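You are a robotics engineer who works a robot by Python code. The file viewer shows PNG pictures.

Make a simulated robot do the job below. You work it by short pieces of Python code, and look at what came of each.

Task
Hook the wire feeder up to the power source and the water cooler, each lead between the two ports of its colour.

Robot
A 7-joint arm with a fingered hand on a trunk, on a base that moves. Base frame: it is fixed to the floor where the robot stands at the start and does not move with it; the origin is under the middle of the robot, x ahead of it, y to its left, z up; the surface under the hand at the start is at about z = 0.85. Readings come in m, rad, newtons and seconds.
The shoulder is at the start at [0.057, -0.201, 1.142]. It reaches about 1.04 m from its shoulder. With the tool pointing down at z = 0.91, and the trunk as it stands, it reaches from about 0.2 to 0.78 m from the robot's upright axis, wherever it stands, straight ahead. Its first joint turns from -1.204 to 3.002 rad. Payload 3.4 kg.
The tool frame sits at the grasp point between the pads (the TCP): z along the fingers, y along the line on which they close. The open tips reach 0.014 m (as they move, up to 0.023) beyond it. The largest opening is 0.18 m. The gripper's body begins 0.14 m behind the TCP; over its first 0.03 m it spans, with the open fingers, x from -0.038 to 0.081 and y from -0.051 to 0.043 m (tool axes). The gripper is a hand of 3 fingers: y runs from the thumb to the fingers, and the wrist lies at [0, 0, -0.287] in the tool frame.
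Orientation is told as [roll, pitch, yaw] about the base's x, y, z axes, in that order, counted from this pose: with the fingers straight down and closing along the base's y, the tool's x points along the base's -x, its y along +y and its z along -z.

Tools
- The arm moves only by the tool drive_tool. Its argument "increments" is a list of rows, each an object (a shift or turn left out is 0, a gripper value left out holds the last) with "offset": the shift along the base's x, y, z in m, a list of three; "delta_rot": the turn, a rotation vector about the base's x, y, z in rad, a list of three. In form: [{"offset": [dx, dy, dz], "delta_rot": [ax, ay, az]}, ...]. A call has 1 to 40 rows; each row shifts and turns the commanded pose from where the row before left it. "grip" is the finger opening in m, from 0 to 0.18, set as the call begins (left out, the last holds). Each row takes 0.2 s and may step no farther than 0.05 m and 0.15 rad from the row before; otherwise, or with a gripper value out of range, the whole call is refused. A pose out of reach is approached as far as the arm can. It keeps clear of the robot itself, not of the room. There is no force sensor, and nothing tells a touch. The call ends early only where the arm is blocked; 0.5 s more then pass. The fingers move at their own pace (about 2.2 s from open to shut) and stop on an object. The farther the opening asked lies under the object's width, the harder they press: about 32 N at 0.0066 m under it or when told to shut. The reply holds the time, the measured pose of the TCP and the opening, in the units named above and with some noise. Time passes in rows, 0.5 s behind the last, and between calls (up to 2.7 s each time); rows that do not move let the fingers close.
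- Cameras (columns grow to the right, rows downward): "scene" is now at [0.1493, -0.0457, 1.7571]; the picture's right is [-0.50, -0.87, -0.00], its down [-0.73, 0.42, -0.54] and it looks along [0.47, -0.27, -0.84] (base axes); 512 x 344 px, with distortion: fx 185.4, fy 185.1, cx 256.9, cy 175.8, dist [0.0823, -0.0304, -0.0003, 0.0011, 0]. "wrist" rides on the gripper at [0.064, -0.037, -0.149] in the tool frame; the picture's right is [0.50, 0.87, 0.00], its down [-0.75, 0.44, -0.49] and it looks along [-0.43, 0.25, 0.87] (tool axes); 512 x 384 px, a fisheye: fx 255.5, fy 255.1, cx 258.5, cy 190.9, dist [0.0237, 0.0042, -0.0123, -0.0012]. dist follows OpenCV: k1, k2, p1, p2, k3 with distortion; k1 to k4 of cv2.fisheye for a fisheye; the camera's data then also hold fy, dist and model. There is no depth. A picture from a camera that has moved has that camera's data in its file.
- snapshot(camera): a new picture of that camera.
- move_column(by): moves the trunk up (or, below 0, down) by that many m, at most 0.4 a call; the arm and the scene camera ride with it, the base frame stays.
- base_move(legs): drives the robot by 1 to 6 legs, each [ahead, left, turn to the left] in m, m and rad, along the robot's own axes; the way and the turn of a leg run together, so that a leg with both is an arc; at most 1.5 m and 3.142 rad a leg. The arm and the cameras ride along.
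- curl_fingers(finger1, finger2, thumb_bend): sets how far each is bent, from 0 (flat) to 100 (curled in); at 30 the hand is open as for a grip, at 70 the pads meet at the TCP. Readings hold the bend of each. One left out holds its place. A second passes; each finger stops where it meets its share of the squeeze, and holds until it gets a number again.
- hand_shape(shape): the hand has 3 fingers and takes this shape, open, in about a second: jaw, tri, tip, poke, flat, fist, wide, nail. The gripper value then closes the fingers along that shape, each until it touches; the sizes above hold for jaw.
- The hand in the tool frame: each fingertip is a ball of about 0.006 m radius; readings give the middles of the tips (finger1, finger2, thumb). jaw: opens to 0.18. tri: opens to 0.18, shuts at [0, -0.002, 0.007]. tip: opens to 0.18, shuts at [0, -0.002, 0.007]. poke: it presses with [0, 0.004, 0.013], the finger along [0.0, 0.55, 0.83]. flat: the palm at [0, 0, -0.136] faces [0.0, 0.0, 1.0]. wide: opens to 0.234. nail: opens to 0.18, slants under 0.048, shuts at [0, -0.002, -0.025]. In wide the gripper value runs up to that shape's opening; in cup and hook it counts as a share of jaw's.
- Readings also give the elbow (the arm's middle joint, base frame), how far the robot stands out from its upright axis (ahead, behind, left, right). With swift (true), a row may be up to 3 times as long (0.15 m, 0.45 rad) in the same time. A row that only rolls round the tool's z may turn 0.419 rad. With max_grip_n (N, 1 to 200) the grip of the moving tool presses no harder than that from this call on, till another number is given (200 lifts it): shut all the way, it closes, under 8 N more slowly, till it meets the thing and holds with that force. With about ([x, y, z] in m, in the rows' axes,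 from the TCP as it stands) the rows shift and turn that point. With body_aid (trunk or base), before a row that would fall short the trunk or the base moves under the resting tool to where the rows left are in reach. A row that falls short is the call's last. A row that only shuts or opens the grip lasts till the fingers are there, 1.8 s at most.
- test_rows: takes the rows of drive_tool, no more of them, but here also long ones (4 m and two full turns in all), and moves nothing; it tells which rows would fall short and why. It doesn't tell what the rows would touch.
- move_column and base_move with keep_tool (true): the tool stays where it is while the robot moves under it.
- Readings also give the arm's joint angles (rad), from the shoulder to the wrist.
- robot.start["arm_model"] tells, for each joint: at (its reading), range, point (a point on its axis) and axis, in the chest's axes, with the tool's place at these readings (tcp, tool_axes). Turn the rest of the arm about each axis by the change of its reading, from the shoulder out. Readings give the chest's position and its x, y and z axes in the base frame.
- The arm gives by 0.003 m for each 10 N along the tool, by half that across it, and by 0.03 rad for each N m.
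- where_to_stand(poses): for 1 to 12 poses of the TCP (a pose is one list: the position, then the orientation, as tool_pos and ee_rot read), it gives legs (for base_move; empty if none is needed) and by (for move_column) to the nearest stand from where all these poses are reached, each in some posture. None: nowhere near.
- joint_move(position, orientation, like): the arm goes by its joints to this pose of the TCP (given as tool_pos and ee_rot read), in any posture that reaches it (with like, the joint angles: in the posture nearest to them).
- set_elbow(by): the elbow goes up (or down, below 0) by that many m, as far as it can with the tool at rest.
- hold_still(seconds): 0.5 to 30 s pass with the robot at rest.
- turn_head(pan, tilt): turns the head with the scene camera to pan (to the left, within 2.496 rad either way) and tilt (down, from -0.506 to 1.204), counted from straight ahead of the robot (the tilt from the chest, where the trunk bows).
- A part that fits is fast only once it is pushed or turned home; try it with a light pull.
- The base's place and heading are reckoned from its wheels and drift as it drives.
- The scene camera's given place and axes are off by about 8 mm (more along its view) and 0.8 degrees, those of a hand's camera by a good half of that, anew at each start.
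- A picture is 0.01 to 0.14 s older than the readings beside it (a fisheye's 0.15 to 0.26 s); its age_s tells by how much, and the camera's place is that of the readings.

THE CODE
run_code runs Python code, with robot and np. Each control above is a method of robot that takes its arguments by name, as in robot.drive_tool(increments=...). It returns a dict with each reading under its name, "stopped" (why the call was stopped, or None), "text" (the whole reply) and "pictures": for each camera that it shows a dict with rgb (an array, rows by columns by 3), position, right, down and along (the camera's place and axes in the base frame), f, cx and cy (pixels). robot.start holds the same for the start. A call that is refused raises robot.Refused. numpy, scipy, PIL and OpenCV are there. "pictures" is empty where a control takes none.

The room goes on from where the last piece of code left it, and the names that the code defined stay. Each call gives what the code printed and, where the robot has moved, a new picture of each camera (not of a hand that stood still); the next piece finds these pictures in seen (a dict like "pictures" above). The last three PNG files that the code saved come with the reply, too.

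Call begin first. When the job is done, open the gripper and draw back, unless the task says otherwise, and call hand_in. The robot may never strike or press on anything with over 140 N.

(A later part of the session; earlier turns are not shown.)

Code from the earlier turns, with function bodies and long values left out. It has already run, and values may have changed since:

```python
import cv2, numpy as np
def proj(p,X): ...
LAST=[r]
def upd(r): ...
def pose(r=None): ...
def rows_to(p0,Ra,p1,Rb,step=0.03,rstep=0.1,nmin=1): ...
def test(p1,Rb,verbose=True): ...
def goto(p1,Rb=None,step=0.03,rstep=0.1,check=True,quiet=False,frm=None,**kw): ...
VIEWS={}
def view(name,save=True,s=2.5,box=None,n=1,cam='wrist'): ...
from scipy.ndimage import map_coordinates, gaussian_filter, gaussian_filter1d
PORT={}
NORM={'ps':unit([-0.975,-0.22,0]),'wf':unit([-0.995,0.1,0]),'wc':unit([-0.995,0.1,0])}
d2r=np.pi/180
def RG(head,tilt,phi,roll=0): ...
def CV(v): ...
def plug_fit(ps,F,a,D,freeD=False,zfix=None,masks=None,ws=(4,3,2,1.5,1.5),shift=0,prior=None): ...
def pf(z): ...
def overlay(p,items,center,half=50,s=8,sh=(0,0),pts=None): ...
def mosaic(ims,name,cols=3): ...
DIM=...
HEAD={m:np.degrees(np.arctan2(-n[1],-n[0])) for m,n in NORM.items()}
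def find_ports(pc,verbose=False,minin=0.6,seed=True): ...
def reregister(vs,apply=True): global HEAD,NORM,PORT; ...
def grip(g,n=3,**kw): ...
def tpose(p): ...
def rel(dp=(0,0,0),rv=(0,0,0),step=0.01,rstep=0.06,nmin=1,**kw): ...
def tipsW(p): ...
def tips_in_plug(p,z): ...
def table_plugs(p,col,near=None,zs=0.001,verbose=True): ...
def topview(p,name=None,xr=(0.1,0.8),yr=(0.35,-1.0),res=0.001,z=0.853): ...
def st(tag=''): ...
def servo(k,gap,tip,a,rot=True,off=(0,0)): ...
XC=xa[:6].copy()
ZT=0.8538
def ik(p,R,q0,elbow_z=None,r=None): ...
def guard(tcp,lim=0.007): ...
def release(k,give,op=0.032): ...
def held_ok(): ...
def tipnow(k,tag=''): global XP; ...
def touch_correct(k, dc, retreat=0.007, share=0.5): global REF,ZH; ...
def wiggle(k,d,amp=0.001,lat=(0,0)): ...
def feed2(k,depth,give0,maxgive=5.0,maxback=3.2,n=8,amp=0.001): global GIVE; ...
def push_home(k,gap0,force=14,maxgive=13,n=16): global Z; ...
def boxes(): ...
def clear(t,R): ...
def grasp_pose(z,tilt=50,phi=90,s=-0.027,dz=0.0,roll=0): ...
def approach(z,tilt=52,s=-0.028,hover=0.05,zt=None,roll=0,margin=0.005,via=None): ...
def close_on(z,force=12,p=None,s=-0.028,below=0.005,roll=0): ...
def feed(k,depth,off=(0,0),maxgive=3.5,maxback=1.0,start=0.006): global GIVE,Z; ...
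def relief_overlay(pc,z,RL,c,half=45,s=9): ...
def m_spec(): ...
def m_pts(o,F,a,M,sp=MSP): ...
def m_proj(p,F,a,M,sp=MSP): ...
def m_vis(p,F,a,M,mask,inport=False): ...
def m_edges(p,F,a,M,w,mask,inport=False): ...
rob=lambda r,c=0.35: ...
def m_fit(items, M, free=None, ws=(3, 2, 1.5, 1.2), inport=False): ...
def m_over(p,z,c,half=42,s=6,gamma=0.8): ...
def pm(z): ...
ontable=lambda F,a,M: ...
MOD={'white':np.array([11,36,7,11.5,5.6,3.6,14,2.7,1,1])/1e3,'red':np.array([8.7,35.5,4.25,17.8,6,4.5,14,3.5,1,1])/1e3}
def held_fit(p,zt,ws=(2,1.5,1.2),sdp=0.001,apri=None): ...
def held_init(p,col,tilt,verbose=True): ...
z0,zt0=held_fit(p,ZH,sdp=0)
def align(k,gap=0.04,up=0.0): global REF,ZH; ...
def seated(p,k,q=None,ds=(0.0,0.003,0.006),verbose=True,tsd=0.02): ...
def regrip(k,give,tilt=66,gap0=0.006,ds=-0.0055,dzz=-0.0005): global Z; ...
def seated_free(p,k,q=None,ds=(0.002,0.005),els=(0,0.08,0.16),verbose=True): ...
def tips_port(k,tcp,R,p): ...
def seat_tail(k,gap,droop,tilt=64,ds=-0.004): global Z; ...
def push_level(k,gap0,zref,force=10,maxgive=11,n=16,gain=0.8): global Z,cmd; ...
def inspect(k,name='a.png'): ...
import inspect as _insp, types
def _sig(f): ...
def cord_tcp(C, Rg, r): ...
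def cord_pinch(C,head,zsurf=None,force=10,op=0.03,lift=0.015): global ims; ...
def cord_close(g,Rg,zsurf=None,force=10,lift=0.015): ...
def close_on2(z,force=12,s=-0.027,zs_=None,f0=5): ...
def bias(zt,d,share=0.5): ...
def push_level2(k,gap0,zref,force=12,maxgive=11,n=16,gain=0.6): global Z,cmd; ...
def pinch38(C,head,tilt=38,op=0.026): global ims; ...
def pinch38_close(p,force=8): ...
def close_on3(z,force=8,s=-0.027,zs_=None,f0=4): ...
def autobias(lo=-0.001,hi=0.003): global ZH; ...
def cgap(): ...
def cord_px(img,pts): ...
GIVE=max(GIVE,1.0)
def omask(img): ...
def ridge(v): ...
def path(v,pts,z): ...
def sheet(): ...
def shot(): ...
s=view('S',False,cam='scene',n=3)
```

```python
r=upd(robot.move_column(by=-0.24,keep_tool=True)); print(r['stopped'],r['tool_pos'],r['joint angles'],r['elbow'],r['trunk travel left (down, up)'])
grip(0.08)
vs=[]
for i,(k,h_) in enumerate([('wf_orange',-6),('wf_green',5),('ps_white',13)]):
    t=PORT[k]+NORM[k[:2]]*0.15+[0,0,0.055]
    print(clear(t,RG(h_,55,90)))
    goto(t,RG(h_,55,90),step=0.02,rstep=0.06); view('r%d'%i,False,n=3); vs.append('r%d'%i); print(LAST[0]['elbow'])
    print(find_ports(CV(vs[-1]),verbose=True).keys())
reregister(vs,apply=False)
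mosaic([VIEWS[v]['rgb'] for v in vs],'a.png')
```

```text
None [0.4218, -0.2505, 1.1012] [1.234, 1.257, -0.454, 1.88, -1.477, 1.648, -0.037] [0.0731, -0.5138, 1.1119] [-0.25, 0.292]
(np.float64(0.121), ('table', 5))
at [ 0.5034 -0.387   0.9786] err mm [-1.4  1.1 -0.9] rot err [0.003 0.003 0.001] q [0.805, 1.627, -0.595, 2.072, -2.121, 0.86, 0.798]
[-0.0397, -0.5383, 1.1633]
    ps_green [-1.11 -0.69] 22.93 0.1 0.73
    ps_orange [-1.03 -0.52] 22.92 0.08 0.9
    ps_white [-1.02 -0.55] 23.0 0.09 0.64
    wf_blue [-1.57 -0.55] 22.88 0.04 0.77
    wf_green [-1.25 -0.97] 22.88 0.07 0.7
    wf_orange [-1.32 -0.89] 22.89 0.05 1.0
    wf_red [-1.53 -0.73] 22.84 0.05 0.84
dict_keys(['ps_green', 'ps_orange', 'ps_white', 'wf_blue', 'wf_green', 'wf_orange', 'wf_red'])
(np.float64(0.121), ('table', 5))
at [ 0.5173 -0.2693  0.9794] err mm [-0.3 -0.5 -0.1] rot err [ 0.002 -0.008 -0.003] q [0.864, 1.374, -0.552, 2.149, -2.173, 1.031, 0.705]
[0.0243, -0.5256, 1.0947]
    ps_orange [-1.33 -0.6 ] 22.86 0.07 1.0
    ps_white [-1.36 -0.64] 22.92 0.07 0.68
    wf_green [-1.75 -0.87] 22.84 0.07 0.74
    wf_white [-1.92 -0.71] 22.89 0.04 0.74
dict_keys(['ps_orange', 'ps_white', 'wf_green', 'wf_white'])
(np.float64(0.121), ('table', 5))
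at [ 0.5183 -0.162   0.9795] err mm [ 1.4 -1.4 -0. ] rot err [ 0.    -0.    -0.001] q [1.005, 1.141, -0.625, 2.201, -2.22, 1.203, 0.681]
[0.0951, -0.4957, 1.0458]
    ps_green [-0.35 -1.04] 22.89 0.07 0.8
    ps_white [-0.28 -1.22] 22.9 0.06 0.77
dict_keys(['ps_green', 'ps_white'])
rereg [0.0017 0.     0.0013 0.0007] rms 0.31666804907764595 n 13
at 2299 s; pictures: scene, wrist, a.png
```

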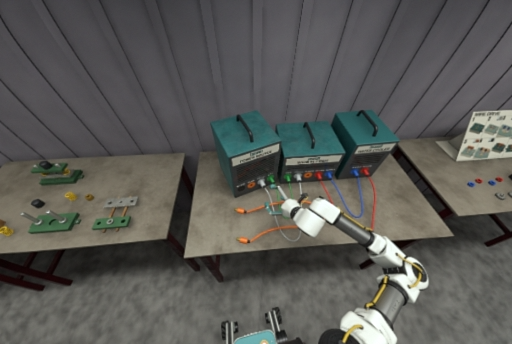

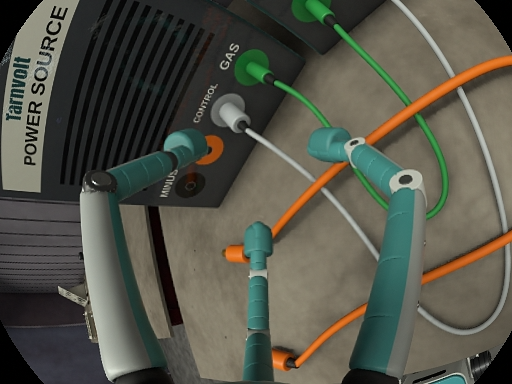

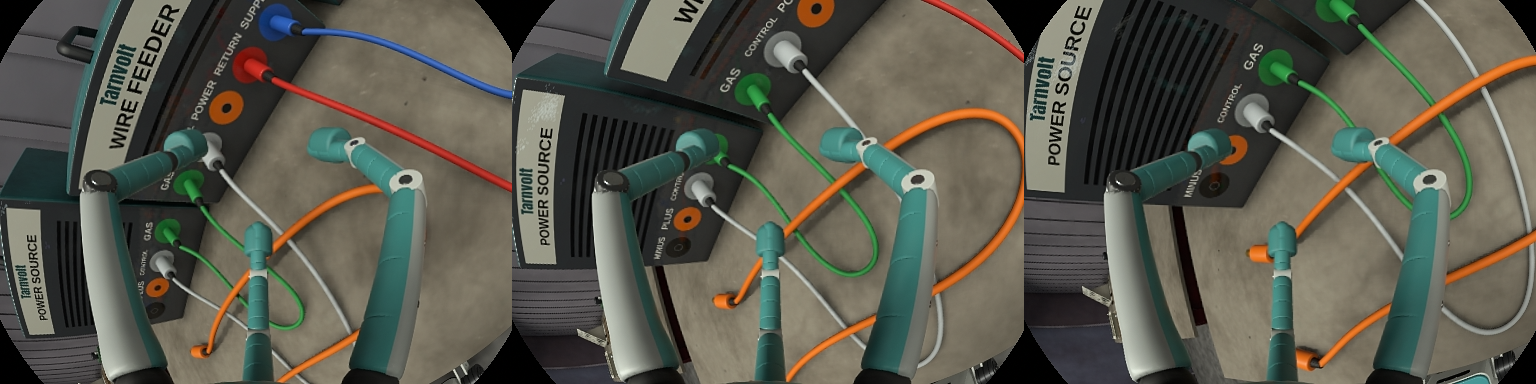

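```python
reregister(vs,apply=True)
zs=table_plugs(VIEWS['r1'],'orange',zs=0.001)
zs2=table_plugs(VIEWS['r2'],'orange',zs=0.001)
cA=np.array([0.53,0.03,ZT+0.013])
for h_,tl in [(62,52),(40,45),(80,35)]:
    t=cA+[0,0,0.05]; print(clear(t,RG(h_,tl,90)),test(t,RG(h_,tl,90)))
goto([0.52,-0.03,0.98],RG(50,50,90),step=0.02,rstep=0.06)
p=view('c0',True,n=3,s=2); zs=table_plugs(p,'orange',zs=0.001)
```

```text
rereg [0.0017 0.     0.0013 0.0007] rms 0.31666804907764595 n 13
orange F=[0.542  0.022  0.8655] head=64.0 elev=-1.1 D=[13.  35.   6.5 20. ] rms=0.29 n=40 sd=[0.53 1.29 0.96],[0.6 0.8]
(np.float64(0.062), ('table', 5)) True
(np.float64(0.07), ('table', 5)) True
(np.float64(0.016), ('ps', 0)) True
at [ 0.5192 -0.0286  0.9805] err mm [-0.8  1.4  0.5] rot err [-0.002 -0.001  0.002] q [1.115, 0.906, -0.733, 1.881, -1.735, 1.14, -0.106]
orange F=[ 0.7031 -0.025   0.8659] head=85.4 elev=0.3 D=[13.  35.   6.5 20. ] rms=0.35 n=23 sd=[0.78 0.53 0.94],[1.3 1.1]
orange F=[0.5431 0.0261 0.8633] head=64.1 elev=-1.8 D=[13.  35.   6.5 20. ] rms=0.34 n=57 sd=[0.17 0.7  0.89],[0.4 0.8]
orange F=[0.3852 0.0347 0.8661] head=53.3 elev=-0.0 D=[13.  35.   6.5 20. ] rms=0.40 n=41 sd=[0.54 0.76 0.95],[1.1 1.1]
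at 2302 s; pictures: scene, wrist, c0.png
```

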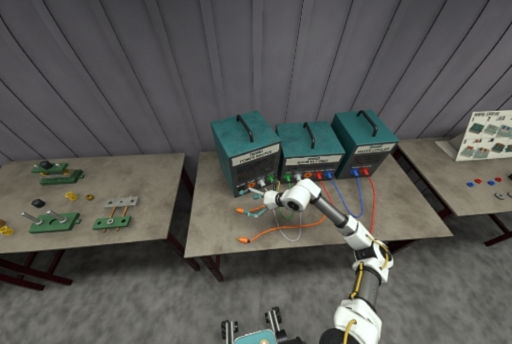

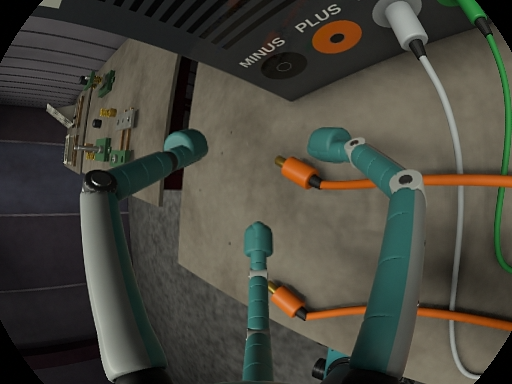

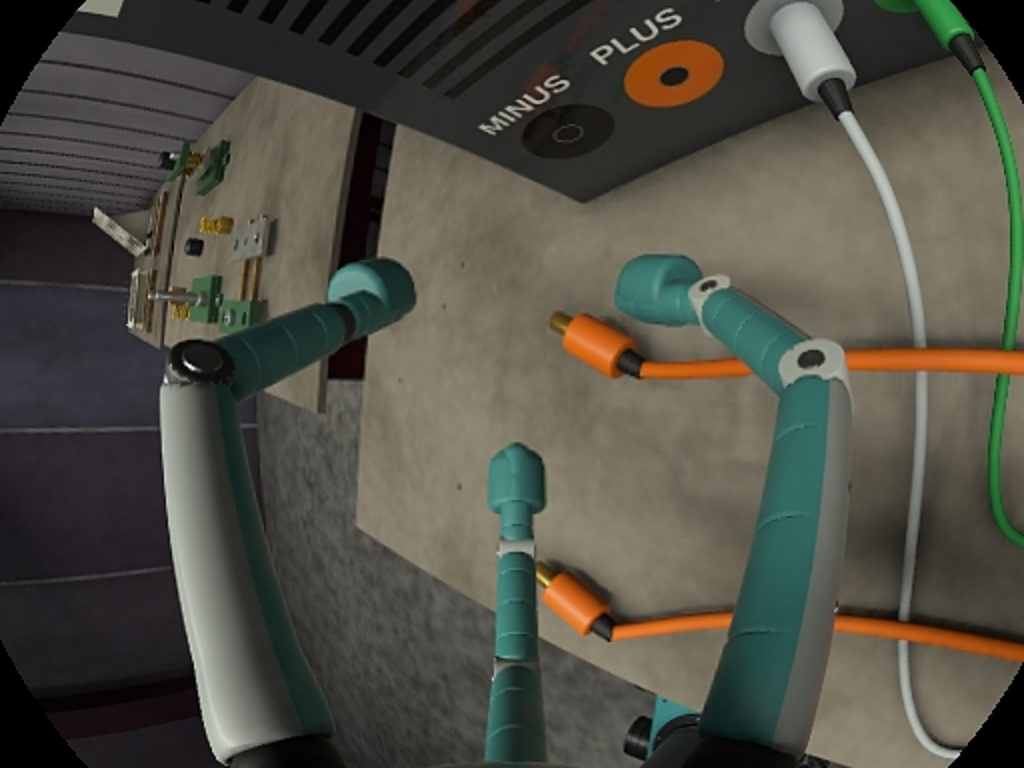

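```python
zA=[z for z in zs if abs(z['F'][0]-0.543)<0.02][0]
cA=zA['F']-zA['a']*0.018
for i,(h_,tl,off) in enumerate([(64,52,(0,0,0.04)),(35,42,(0,0,0.04)),(64,25,(-0.015,0,0.04))]):
    t=cA+off; print(clear(t,RG(h_,tl,90)))
    goto(t,RG(h_,tl,90),step=0.015,rstep=0.06); view('c%d'%(i+1),False,n=6)
ps=[CV('c%d'%i) for i in range(4)]
z=plug_fit(ps[1:],zA['F'],zA['a'],DIM['orange'],freeD=True,ws=(6,5,4,3,2,1.5,1.5),shift=0.7); print(pf(z),z['sh'])
mosaic([overlay(p,[z],proj(p,cA),42,6) for p in ps[1:]],'a.png')
```

```text
(np.float64(0.049), ('table', 5))
at [0.5359 0.008  0.9024] err mm [ 0.7 -1.9 -1.5] rot err [-0.001  0.008 -0.003] q [0.991, 0.789, -0.77, 1.665, -1.59, 1.051, -0.56]
(np.float64(0.061), ('table', 5))
at [0.5362 0.0114 0.9038] err mm [ 1.   1.5 -0.1] rot err [-0.006 -0.003  0.006] q [1.148, 0.73, -0.866, 1.904, -2.121, 1.292, 0.328]
(np.float64(0.037), ('ps', 0))
at [0.5201 0.0102 0.9032] err mm [-0.1  0.3 -0.7] rot err [ 0.006  0.004 -0.004] q [1.311, 0.621, -0.939, 1.571, -1.768, 1.532, -0.304]
F=[0.5435 0.0308 0.8576] head=63.8 elev=-1.3 D=[13.05 35.68  6.11 20.37] rms=0.22 n=175 sd=[0.36 1.07 1.75],[0.2 0.6] [[-0.3913 -0.4704]
 [ 0.3568  0.1739]
 [ 0.3673  0.4754]]
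at 2311 s; pictures: scene, wrist, a.png
```

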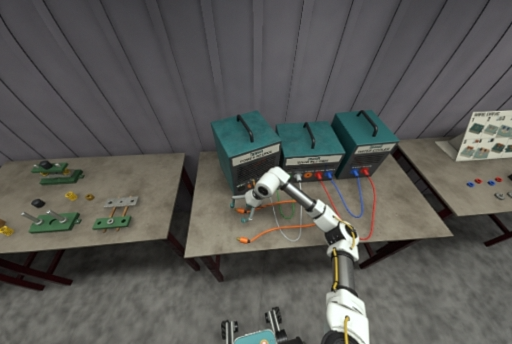

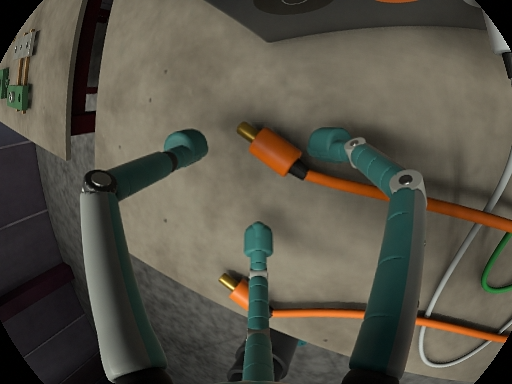

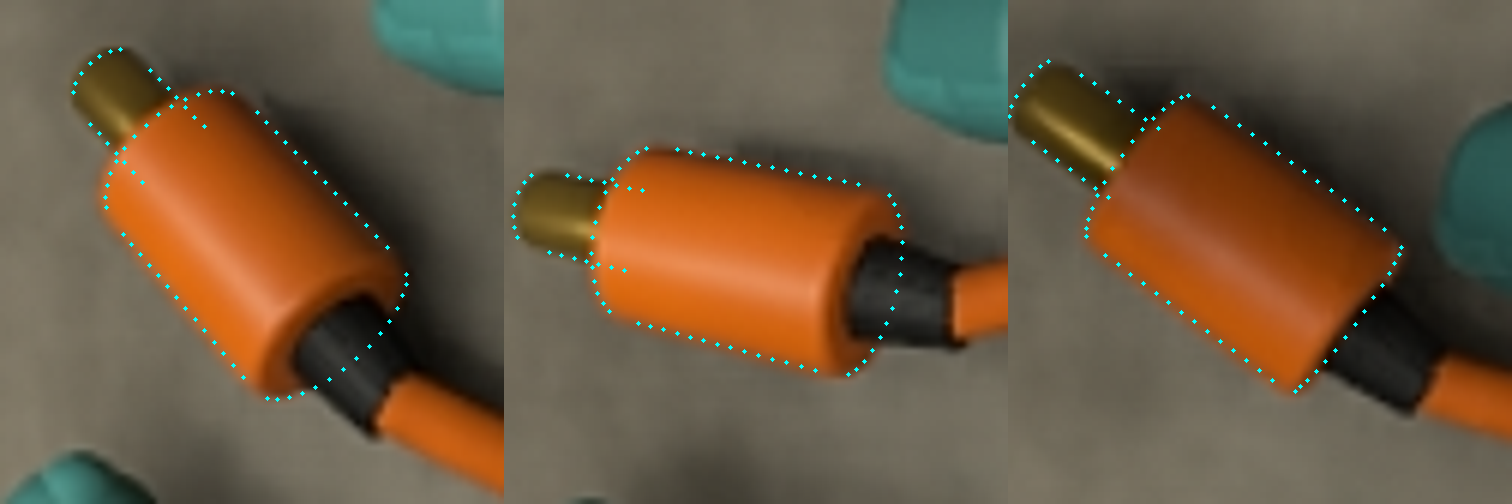

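```python
for sel in (['c1','c2','c3','c0','r1'],['c1','c2','c3','c0'],['c1','c3'],['c1','c2'],['c2','c3'],['c0','c3'],['r1','c3'],['r1','c1'],['r0','c1','c3']):
    z2=plug_fit([CV(v) for v in sel],z['F'],z['a'],z['D'],freeD=True,ws=(6,5,4,3,2,1.5,1.5),shift=0.5); print(sel,pf(z2),np.round(z2['sh'],1).ravel())
for v in ['c0','c1','c2','c3','r1']:
    z2=plug_fit([CV(v)],z['F'],z['a'],z['D'],freeD=True,zfix=(ZT,0.0002,0.05),ws=(6,5,4,3,2,1.5,1.5)); print(v,pf(z2),CV(v)['position'])
```

```text
['c1', 'c2', 'c3', 'c0', 'r1'] F=[0.5437 0.0287 0.8615] head=63.5 elev=-1.0 D=[12.72 35.09  6.   19.72] rms=0.22 n=281 sd=[0.23 0.57 0.85],[0.2 0.5] [ 0.5 -0.5  0.7  0.9 -0.3 -0.1  0.4  0.  -1.2  0.3]
['c1', 'c2', 'c3', 'c0'] F=[0.5436 0.0298 0.8593] head=63.7 elev=-1.4 D=[12.86 35.43  6.07 20.04] rms=0.23 n=232 sd=[0.24 0.7  1.11],[0.2 0.5] [-0.1 -0.5  0.4  0.5 -0.   0.2  0.2 -0.2]
['c1', 'c3'] F=[0.5437 0.0295 0.8596] head=64.3 elev=-1.9 D=[12.95 35.3   6.03 20.38] rms=0.20 n=118 sd=[0.37 0.97 1.61],[0.3 0.7] [ 0.  -0.3 -0.1  0.4]
['c1', 'c2'] F=[0.5437 0.0315 0.8569] head=63.2 elev=0.5 D=[13.17 35.52  6.14 19.91] rms=0.22 n=114 sd=[0.33 1.61 2.21],[0.3 0.9] [-0.4 -0.2  0.5  0.1]
['c2', 'c3'] F=[0.5431 0.0306 0.8574] head=63.8 elev=-2.5 D=[12.97 35.69  6.18 20.56] rms=0.22 n=118 sd=[0.32 0.9  1.73],[0.2 0.8] [ 0.  -0.1  0.2  0.1]
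['c0', 'c3'] F=[0.5434 0.0294 0.8597] head=64.4 elev=-3.9 D=[12.8  35.17  6.11 20.56] rms=0.21 n=118 sd=[0.39 0.91 1.91],[0.3 1. ] [ 0.3 -0.1 -0.1  0.1]
['r1', 'c3'] F=[0.5432 0.0286 0.8613] head=65.5 elev=-6.8 D=[12.69 34.49  6.01 21.14] rms=0.22 n=110 sd=[0.41 0.68 1.2 ],[0.3 0.9] [-0.2  0.4  0.1 -0.1]
['r1', 'c1'] F=[0.5436 0.0279 0.8615] head=66.5 elev=-6.1 D=[12.79 35.37  6.01 21.75] rms=0.23 n=106 sd=[0.4  1.32 1.44],[0.4 0.9] [-0.1  0.8  0.3 -0.2]
['r0', 'c1', 'c3'] F=[0.5438 0.0288 0.861 ] head=64.4 elev=-2.1 D=[12.89 35.03  5.98 20.27] rms=0.22 n=164 sd=[0.31 0.67 1.02],[0.2 0.6] [-0.7  0.4  0.4 -0.2 -0.3  0.3]
c0 F=[0.5433 0.0254 0.866 ] head=62.7 elev=-0.3 D=[12.23 34.73  5.93 18.36] rms=0.18 n=57 sd=[0.18 0.37 0.21],[0.6 2.4] [ 0.5155 -0.1468  1.1136]
c1 F=[0.5444 0.0238 0.8663] head=65.4 elev=-3.7 D=[12.49 33.9   5.82 20.34] rms=0.17 n=57 sd=[0.14 0.29 0.2 ],[0.9 1.9] [ 0.5596 -0.111   1.0292]
c2 F=[0.5421 0.0253 0.8661] head=63.0 elev=-0.5 D=[12.28 34.12  5.88 18.82] rms=0.19 n=57 sd=[0.14 0.28 0.2 ],[0.4 2. ] [ 0.5158 -0.0905  1.0469]
c3 F=[0.5442 0.0269 0.8662] head=64.8 elev=-4.4 D=[12.41 33.88  5.86 20.13] rms=0.18 n=61 sd=[0.13 0.24 0.2 ],[0.6 1.8] [ 0.5719 -0.0482  1.0611]
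r1 F=[0.5382 0.017  0.8663] head=63.9 elev=-0.4 D=[12.52 25.03 12.52  9.84] rms=0.20 n=55 sd=[3.11 6.32 0.22],[0.8 2.8] [ 0.4186 -0.3497  1.1025]
at 2311 s; pictures: none, as the robot has not moved
```

```python
def planewarp(p,z,xr,yr,res=0.0005):
    xs=np.arange(xr[1],xr[0],-res); ys=np.arange(yr[1],yr[0],-res)
    X=np.stack(np.broadcast_arrays(xs[:,None],ys[None,:],z),-1)
    uv=proj(p,X.reshape(-1,3)).reshape(len(xs),len(ys),2).astype(np.float32)
    rgb=p['rgb'].astype(np.float32); g=rgb.mean(2)
    sat=(rgb.max(2)-rgb.min(2))/(rgb.max(2)+1); ok=((sat<0.25)&(sat>0.06)&(rgb[...,0]>rgb[...,2])&(g>50)&(g<165)).astype(np.uint8)
    ok=cv2.morphologyEx(ok,cv2.MORPH_CLOSE,np.ones((5,5))); ok=cv2.erode(ok,np.ones((9,9))).astype(np.float32)
    G=cv2.remap(np.log(g+1),uv[...,0],uv[...,1],cv2.INTER_CUBIC); M=cv2.remap(ok,uv[...,0],uv[...,1],cv2.INTER_NEAREST,borderValue=0)
    hp=gaussian_filter(G*M,2)/(gaussian_filter(M,2)+1e-6)-gaussian_filter(G*M,10)/(gaussian_filter(M,10)+1e-6)
    return hp*M,M
def tablez(va,vb,xr,yr,zs=np.arange(0.838,0.866,0.001)):
    out=[]
    for z_ in zs:
        A,Ma=planewarp(CV(va),z_,xr,yr); B,Mb=planewarp(CV(vb),z_,xr,yr); m=(Ma*Mb)>0
        out.append(np.corrcoef(A[m],B[m])[0,1])
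    i=int(np.argmax(out)); return round(zs[i],4),round(out[i],2),int(m.sum())
for a,b in [('c0','c1'),('c0','c3'),('c1','c3'),('c2','c3'),('c1','c2')]:
    print(a,b,tablez(a,b,(0.44,0.62),(0.0,0.18)))
for a,b in [('r0','r1'),('r1','r2')]:
    print(a,b,tablez(a,b,(0.38,0.62),(-0.46,-0.1)))
print('r1 c0',tablez('r1','c0',(0.38,0.62),(-0.14,0.1)),'r2 c0',tablez('r2','c0',(0.38,0.62),(-0.14,0.1)),'r2 c3',tablez('r2','c3',(0.38,0.62),(-0.14,0.1)))
print(list(VIEWS.keys()))
```

```text
c0 c1 (np.float64(0.848), np.float64(0.75), 90800)
c0 c3 (np.float64(0.846), np.float64(0.82), 86908)
c1 c3 (np.float64(0.847), np.float64(0.61), 81016)
c2 c3 (np.float64(0.844), np.float64(0.6), 70602)
c1 c2 (np.float64(0.846), np.float64(0.62), 75749)
r0 r1 (np.float64(0.855), np.float64(0.42), 107378)
r1 r2 (np.float64(0.866), np.float64(0.19), 92689)
r1 c0 (np.float64(0.854), np.float64(0.17), 90844) r2 c0 (np.float64(0.852), np.float64(0.19), 108058) r2 c3 (np.float64(0.849), np.float64(0.1), 118608)
['v0', 'v1', 'v2', 'v3', 'v4', 'v5', 'v6', 'v7', 'v8', 'v9', 'v10', 'v11', 'v12', 'f30', 'f0', 'fn0', 'fpoke', 't', 't0', 't1', 't2', 't3', 't4', 't5', 't6', 't7', 't8', '_m', 'h', 'h2', 'g1', 'g2', 'g3', 'g4', 'g5', 'g6', 'g0', 'g0b', 'S', '_s', 'i0', '_i', 'j0', 'j1', 'j_wc_red', 'j_wf_red', 'w1', 'j_ps_white', 'w2', 'w3', 'w4', 'j_wf_white', 'b1', 'b2', 'j_wc_blue', 'b3', 'b4', 'b5', 'j_wf_blue', 'j_wf_green', 'g7', 'g8', 'j_ps_green', 'f1', 'f2', 'f3', 'f4', 'f5', 'w', 'r0', 'r1', 'r2', 'c0', 'c1', 'c2', 'c3']
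at 2311 s; pictures: none, as the robot has not moved
```

```python
goto([0.50,0.06,0.93],RG(64,52,90),step=0.015,rstep=0.06,quiet=True)
grip(0.035,max_grip_n=8)
goto([0.48,0.11,0.89],RG(64,52,90),step=0.01,quiet=True)
p=view('_s',False); tz=tipsW(p)[:2,2].mean(); rel([0,0,0.866-tz],step=0.004)
c=0
for i in range(11):
    p=view('_s',False); T=np.array(LAST[0]['fingertips'])
    print(i,'cmd',c,'tcp z %.4f'%tpose(p)[0][2],'tips z',tipsW(p)[:2,2],np.round(T[:2]*1000,1).ravel())
    if i==0: z0=tipsW(p)[:2,2].mean()
    if (z0-c/1000)-tipsW(p)[:2,2].mean()<-0.003: break
    rel([0,0,-0.002],step=0.002); c+=2
rel([0,0,0.03],step=0.005);
```

```text
0 cmd 0 tcp z 0.8793 tips z [0.8654 0.8655] [ 21.3  12.    7.3 -19.4  11.6   7.4]
1 cmd 2 tcp z 0.8763 tips z [0.8624 0.8625] [ 21.3  12.    7.3 -19.4  11.6   7.4]
2 cmd 4 tcp z 0.8741 tips z [0.8602 0.8603] [ 21.3  12.    7.3 -19.4  11.6   7.4]
3 cmd 6 tcp z 0.8725 tips z [0.8586 0.8588] [ 21.3  12.    7.3 -19.4  11.6   7.4]
4 cmd 8 tcp z 0.8707 tips z [0.8579 0.8577] [ 19.9  11.2   6.6 -20.   10.7   7.3]
5 cmd 10 tcp z 0.8704 tips z [0.8576 0.8579] [ 19.9  11.2   6.6 -20.3  10.5   6.8]
6 cmd 12 tcp z 0.8703 tips z [0.8575 0.8578] [ 19.9  11.2   6.6 -20.3  10.5   6.8]
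at 2328 s; pictures: scene, wrist
```

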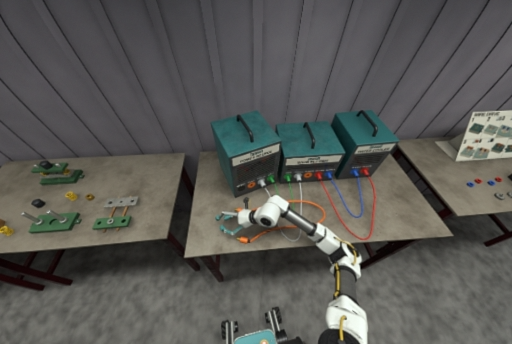

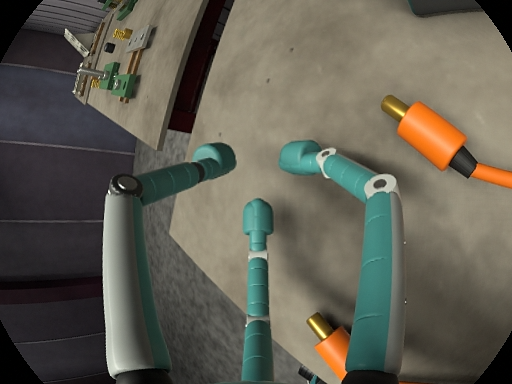

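```python
grip(0.10)
e_u=np.array([np.cos(64*d2r),np.sin(64*d2r),0]); e_l=np.array([-e_u[1],e_u[0],0])
cA=np.array([0.536,0.012,0.866]); sv=[]
rel([0,0,0.03],step=0.01)
for i,(du,dl,dz) in enumerate([(0.05,0.0,0.06),(0.05,0.07,0.06),(-0.02,0.06,0.06),(-0.04,0.0,0.07),(0.0,0.0,0.045)]):
    t=cA+e_u*du+e_l*dl+[0,0,dz]; c_=clear(t,RG(64,52,90)); print(c_)
    if c_[0]<0.015: continue
    goto(t,RG(64,52,90),step=0.012,quiet=True); upd(robot.hold_still(seconds=0.5)); view('d%d'%i,False,n=6); sv.append('d%d'%i)
z3=plug_fit([CV(v) for v in sv],z['F'],z['a'],z['D'],freeD=True,ws=(6,5,4,3,2,1.5,1.5),shift=0.4); print(pf(z3),np.round(z3['sh'],1).ravel())
mosaic([overlay(CV(v),[z3],proj(CV(v),cA),42,5) for v in sv],'a.png')
for a in range(len(sv)):
    for b in range(a): print(sv[a],sv[b],tablez(sv[a],sv[b],(0.44,0.62),(0.0,0.18),zs=np.arange(0.842,0.86,0.001)))
```

```text
(np.float64(0.033), ('ps', 0))
(np.float64(0.071), ('table', 5))
(np.float64(0.071), ('table', 5))
(np.float64(0.081), ('table', 5))
(np.float64(0.056), ('table', 5))
F=[0.5429 0.0269 0.8637] head=63.6 elev=-0.3 D=[12.6  34.56  5.97 19.34] rms=0.23 n=253 sd=[0.16 0.4  0.67],[0.2 0.4] [ 1.5  0.4 -0.8  0.3 -0.3 -0.1  0.3 -0.4 -0.6 -0.2]
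d1 d0 (np.float64(0.848), np.float64(0.58), 92455)
d2 d0 (np.float64(0.853), np.float64(0.56), 100474)
d2 d1 (np.float64(0.852), np.float64(0.88), 111628)
d3 d0 (np.float64(0.855), np.float64(0.67), 96894)
d3 d1 (np.float64(0.849), np.float64(0.82), 108203)
d3 d2 (np.float64(0.847), np.float64(0.89), 115510)
d4 d0 (np.float64(0.86), np.float64(0.63), 91931)
d4 d1 (np.float64(0.853), np.float64(0.72), 102703)
d4 d2 (np.float64(0.853), np.float64(0.77), 109978)
d4 d3 (np.float64(0.859), np.float64(0.71), 109534)
at 2345 s; pictures: scene, wrist, a.png
```

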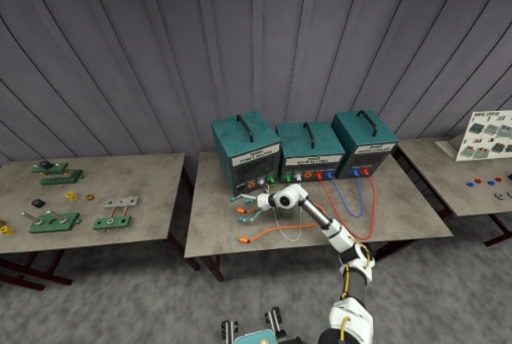

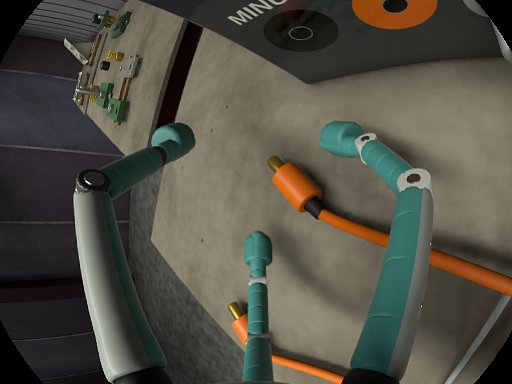

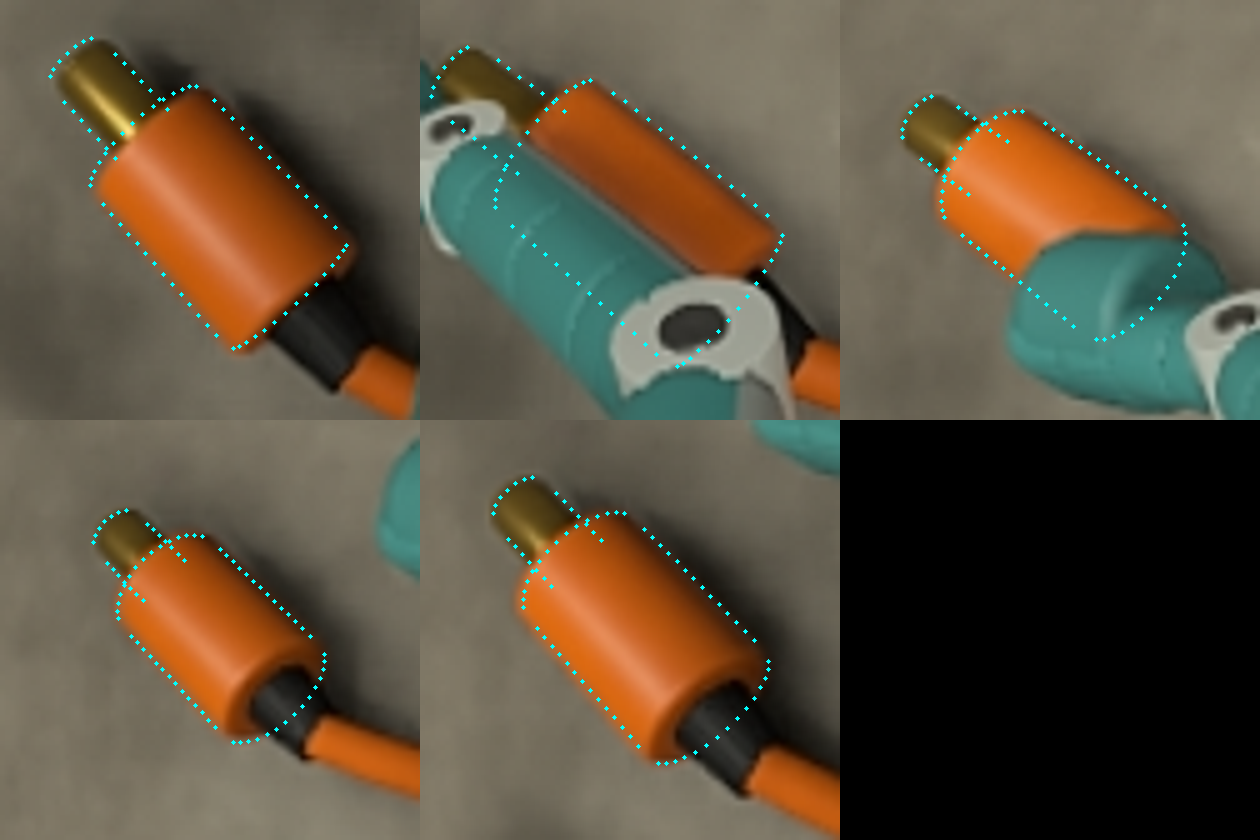

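```python
ZTt=0.8515
ont=lambda F,a,M:[(F[2]-M[0]-ZTt)/0.0004,(a[2]+0.015)/0.02]
vv=['c1','c2','c3','d0','d3','d4']
M0=[.0126,.0346,.006,.0195,.008,.0056,.0144,.0045,.0015,.003]
its=[]
for v in vv:
    zz=plug_fit([CV(v)],z3['F'],z3['a'],z3['D'],zfix=(ZTt,0.0003,0.02),ws=(4,3,2,1.5)); its.append((CV(v),zz['F'],zz['a'],ont))
o,M=m_fit(its,M0,ws=(4,3,2))
its=[(it[0],zz['F'],zz['a'],ont) for it,zz in zip(its,o)]
o,M=m_fit(its,M0,free=[0,1,2,3,4,5,6,9],ws=(4,3,2,1.5,1.2)); print(np.round(M*1000,2))
for zz in o: print(pm(zz))
mosaic([m_over(it[0],zz,proj(it[0],cA),44,5) for it,zz in zip(its,o)],'a.png')
```

```text
[12.69 35.98  6.01 20.12  7.08  5.62 13.9   4.5   1.5   3.16]
F=[0.5448 0.0267 0.8644] head=63.2 elev=0.0 rms=0.19 n=104
F=[0.5428 0.0273 0.8639] head=63.1 elev=0.3 rms=0.21 n=99
F=[0.5444 0.0288 0.864 ] head=63.2 elev=-0.2 rms=0.16 n=106
F=[0.5433 0.0257 0.8642] head=63.2 elev=0.0 rms=0.17 n=107
F=[0.5439 0.0273 0.864 ] head=63.4 elev=-0.0 rms=0.18 n=96
F=[0.5433 0.0276 0.8647] head=63.2 elev=0.5 rms=0.20 n=104
at 2345 s; pictures: a.png
```

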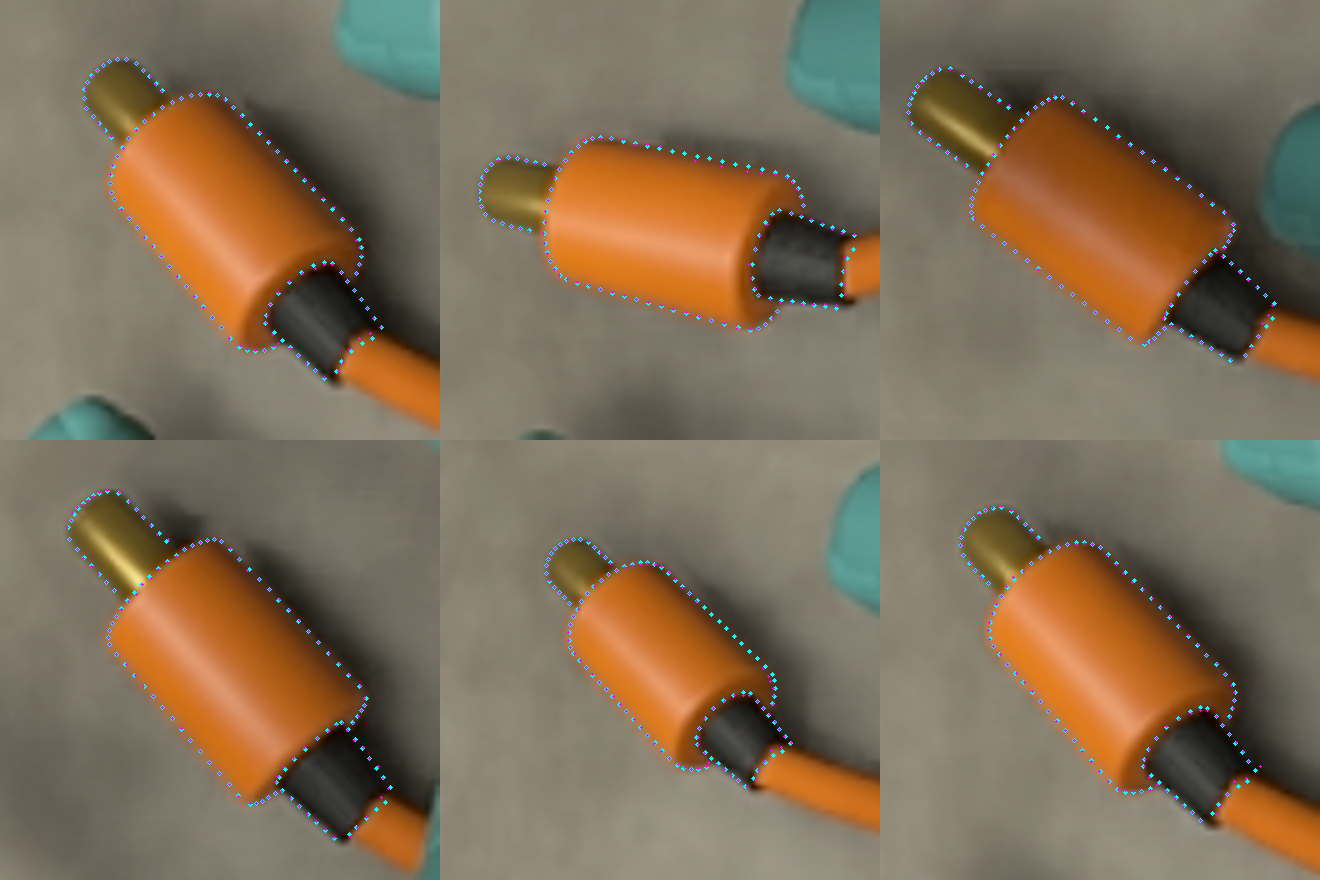

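```python
MOD['orange']=M.copy(); DIM['orange']=list(M[:4])
zA=dict(o[0]); zA['D']=np.array([0.0126,0.0348,0.006,0.0196])
p,z=approach(zA,tilt=52,s=-0.027,hover=0.04,zt=ZTt)
mosaic([overlay(CV(p),[z],(258,178),60,6)],'a.png')
```

```text
clearance (np.float64(0.023), ('table', 5)) (np.float64(0.063), ('table', 5))
hover F=[0.544  0.0271 0.8639] head=64.2 elev=-2.3 D=[12.6 34.8  6.  19.6] rms=0.22 n=44 sd=[0.08 0.26 0.27],[0.3 0.5]
down  F=[0.5432 0.0267 0.8639] head=63.9 elev=-1.5 D=[12.6 34.8  6.  19.6] rms=0.24 n=49 sd=[0.07 0.27 0.25],[0.3 0.4]
[-26.1 -20.2   0.1 -26.6  21.7   0.3  -5.4   1.   29.7] [0.8647 0.865  0.8938] [0.92, 0.785, -0.738, 1.667, -1.606, 1.033, -0.604]
at 2352 s; pictures: scene, wrist, a.png
```

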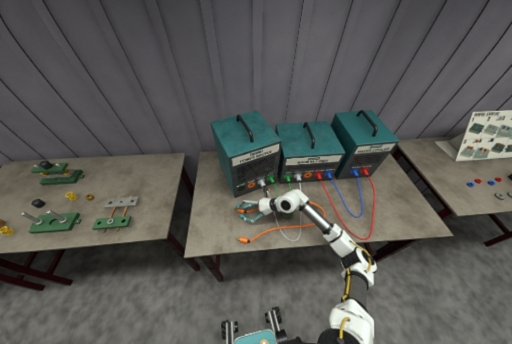

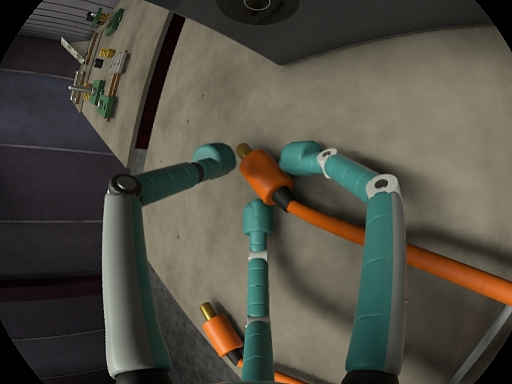

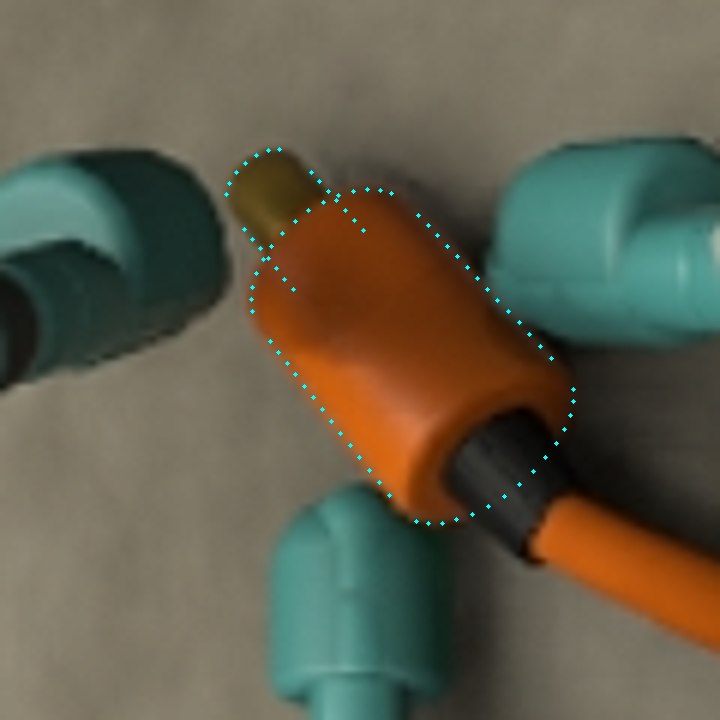

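```python
ims=[]; ok=close_on3(z,force=12,s=-0.027,zs_=0.8520); print(ok,cgap())
mosaic(ims,'a.png',4)
```

```text
low tcp [0.5332 0.0032 0.8721] tips [ 18.    9.4   7.8 -18.7  10.    7.3  -0.2 -20.4   6.6] tipz [0.8599 0.8598 0.8842] op 0.0276
shut tcp [0.5332 0.0032 0.8723] tips [ 17.1  10.4   6.6 -17.3   9.6   7.2   0.3 -16.    7.2] tipz [0.8599 0.8603 0.8805] op 0.0245
lift0 tcp [0.5324 0.0016 0.8813] tips [ 17.1  10.4   6.6 -17.3   9.6   7.2   0.5 -14.2   7.1] tipz [0.869  0.8694 0.8881] op 0.0233
lift tcp [0.5324 0.0017 0.8812] tips [ 16.4   9.6   7.  -15.5   9.3   6.9   0.3 -12.    5.8] tipz [0.8693 0.8697 0.8871] op 0.0239
True 21.45
at 2362 s; pictures: scene, wrist, a.png
```

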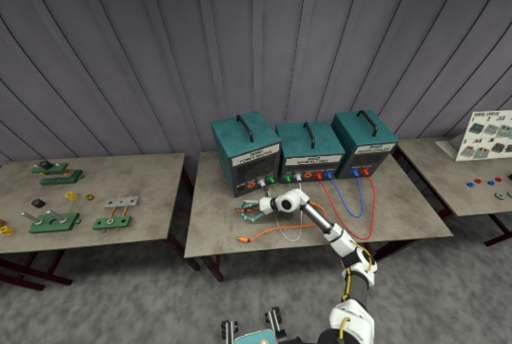

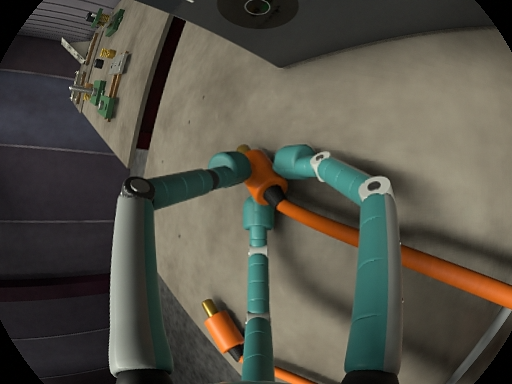

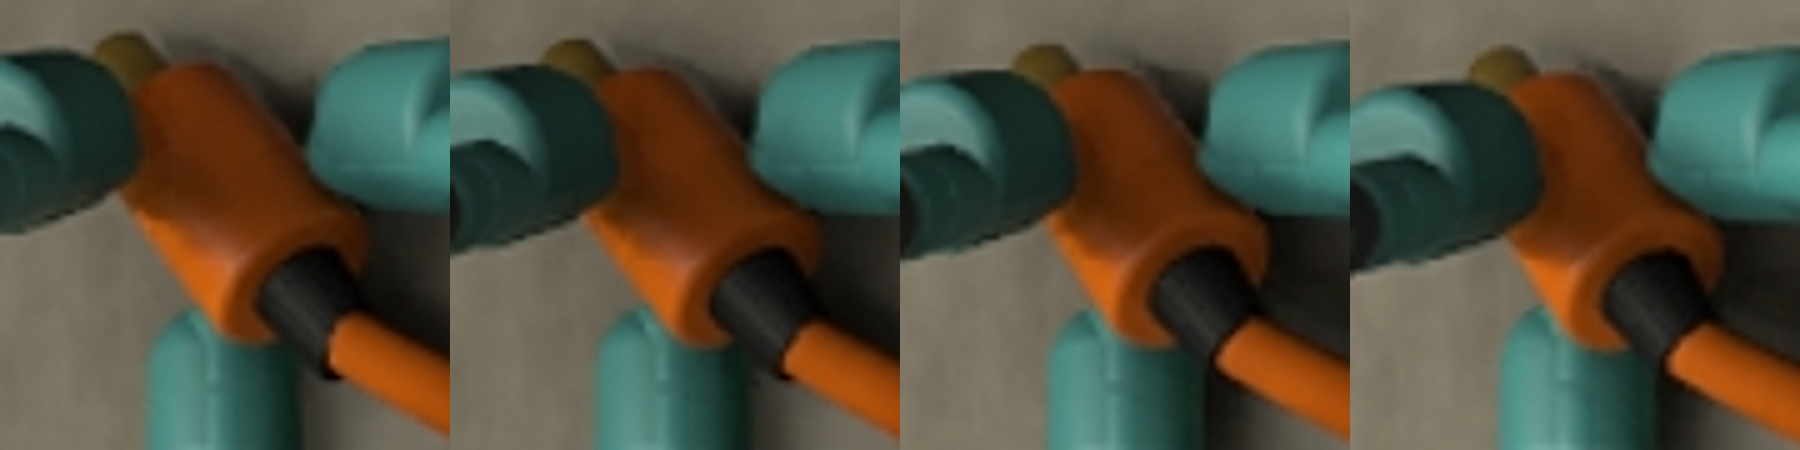

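```python
rel([0,0,0.02],step=0.004); ims=[]; p=st('up'); p=view('h',False,n=4)
z,ZH=held_init(p,'orange',58); print(pm(z), 'tilt equiv',np.degrees(np.arctan2(ZH['a'][2],-ZH['a'][1])))
print(tips_in_plug(p,z))
mosaic([m_over(CV(p),z,(258,178),45,7)],'a.png')
```

```text
up tcp [0.5303 0.0033 0.9004] tips [ 16.4   9.6   7.  -15.5   9.3   6.9  -0.4 -12.3   5.8] tipz [0.8885 0.8888 0.9065] op 0.0229
   -0.178 64 0.21 [-0.0001 -0.0051  0.0292] [-0.0035 -0.4672  0.8841]
   -0.178 64 0.21 [-0.0001 -0.0051  0.0292] [-0.0035 -0.4672  0.8841]
   -0.173 63 0.21 [-0.0001 -0.0051  0.0291] [-0.0034 -0.4668  0.8843]
   -0.173 63 0.21 [-0.0001 -0.0051  0.0291] [-0.0034 -0.4668  0.8843]
F=[0.5415 0.0269 0.8864] head=64.3 elev=-10.2 rms=0.21 n=64 tilt equiv 62.14626232339949
[[-26.5 -16.4  -2.7]
 [-26.9  15.7  -3.9]
 [-17.3   0.3  17.3]]
at 2365 s; pictures: scene, wrist, a.png
```

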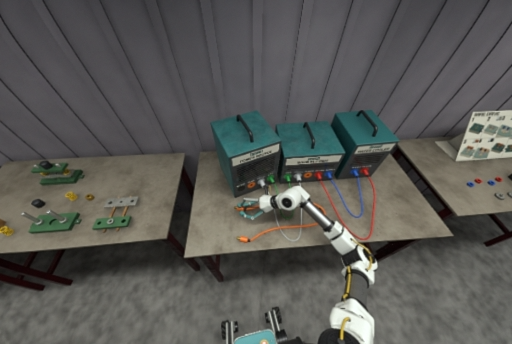

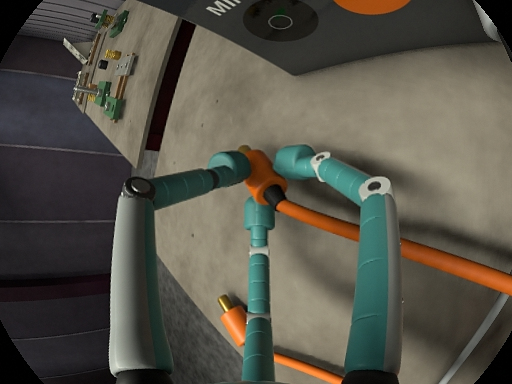

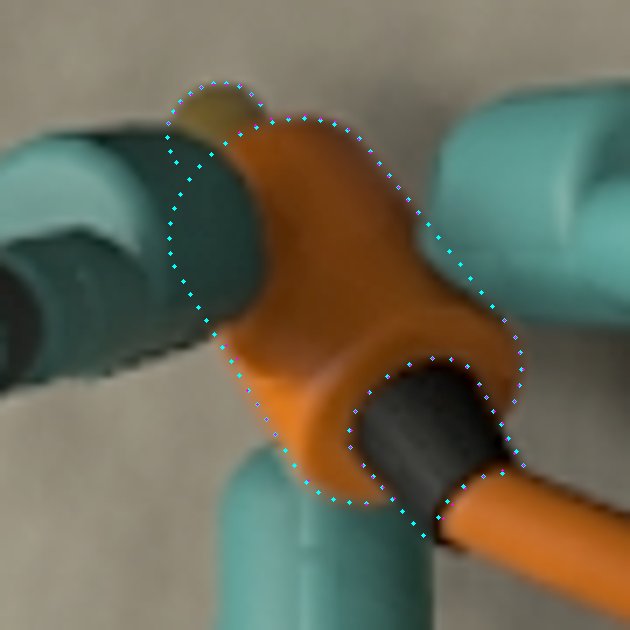

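```python
def hchk(tag=''):
    global ZH
    p=view('h',False,n=3); z,zt=held_fit(p,ZH,ws=(3,2,1.5,1.2)); ZH=zt
    print(tag,'inhand',np.round(zt['F']*1000,1),'tilt eq %.1f yaw %.1f'%(np.degrees(np.arctan2(zt['a'][2],-zt['a'][1])),np.degrees(zt['a'][0])),'rms %.2f n %d'%(z['rms'],z['n']),'tips',tips_in_plug(p,z).ravel(),'cgap %.1f'%cgap())
    ims.append(m_over(CV(p),z,(258,178),45,4)); return z
ims=[]
upd(robot.hold_still(seconds=6)); hchk('6s')
rel([0,0,0.03],step=0.005); upd(robot.hold_still(seconds=4)); hchk('up')
K='wf_orange'
CW=[([0.52,-0.02,1.0],RG(55,56,90)),([0.50,-0.09,1.08],RG(42,58,90)),([0.50,-0.19,1.13],RG(26,58,90)),([0.51,-0.29,1.13],RG(10,58,90)),([0.53,-0.37,1.07],RG(-3,58,90)),(PORT[K]+NORM['wf']*0.10+[0,0,0.06],RG(HEAD['wf'],60,90)),(PORT[K]+NORM['wf']*0.10+[0,0,0.008],RG(HEAD['wf'],62,90))]
rows=[];pa,Ra=pose()
for p_,R_ in CW:
    print(np.round(p_,3),clear(np.array(p_),R_)); rows+=rows_to(pa,Ra,p_,R_,0.05,0.14); pa,Ra=np.array(p_),R_
print(len(rows),robot.test_rows(increments=rows)['text'])
mosaic(ims,'a.png')
```

```text
6s inhand [-0.2 -4.8 29.7] tilt eq 63.3 yaw -0.0 rms 0.17 n 60 tips [-26.8 -16.6  -2.7 -26.3  16.   -2.9 -17.4  -0.1  17.7] cgap 22.4
up inhand [-0.  -4.8 29.3] tilt eq 63.4 yaw -0.1 rms 0.16 n 63 tips [-26.4 -16.4  -2.9 -25.9  16.2  -3.2 -17.1   0.2  17.5] cgap 22.4
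[ 0.52 -0.02  1.  ] (np.float64(0.113), ('ps', 0))
[ 0.5  -0.09  1.08] (np.float64(0.154), ('ps', 7))
[ 0.5  -0.19  1.13] (np.float64(0.179), ('ps', 7))
[ 0.51 -0.29  1.13] (np.float64(0.177), ('wf', 7))
[ 0.53 -0.37  1.07] (np.float64(0.134), ('wf', 7))
[ 0.556 -0.394  0.986] (np.float64(0.107), ('wf', 7))
[ 0.556 -0.394  0.934] (np.float64(0.067), ('table', 5))
18 every row is in reach
fingertips at the last pose, as now bent (base frame): [[0.555, -0.41, 0.923], [0.559, -0.379, 0.923], [0.567, -0.396, 0.944]]
at 2377 s; pictures: scene, wrist, a.png
```

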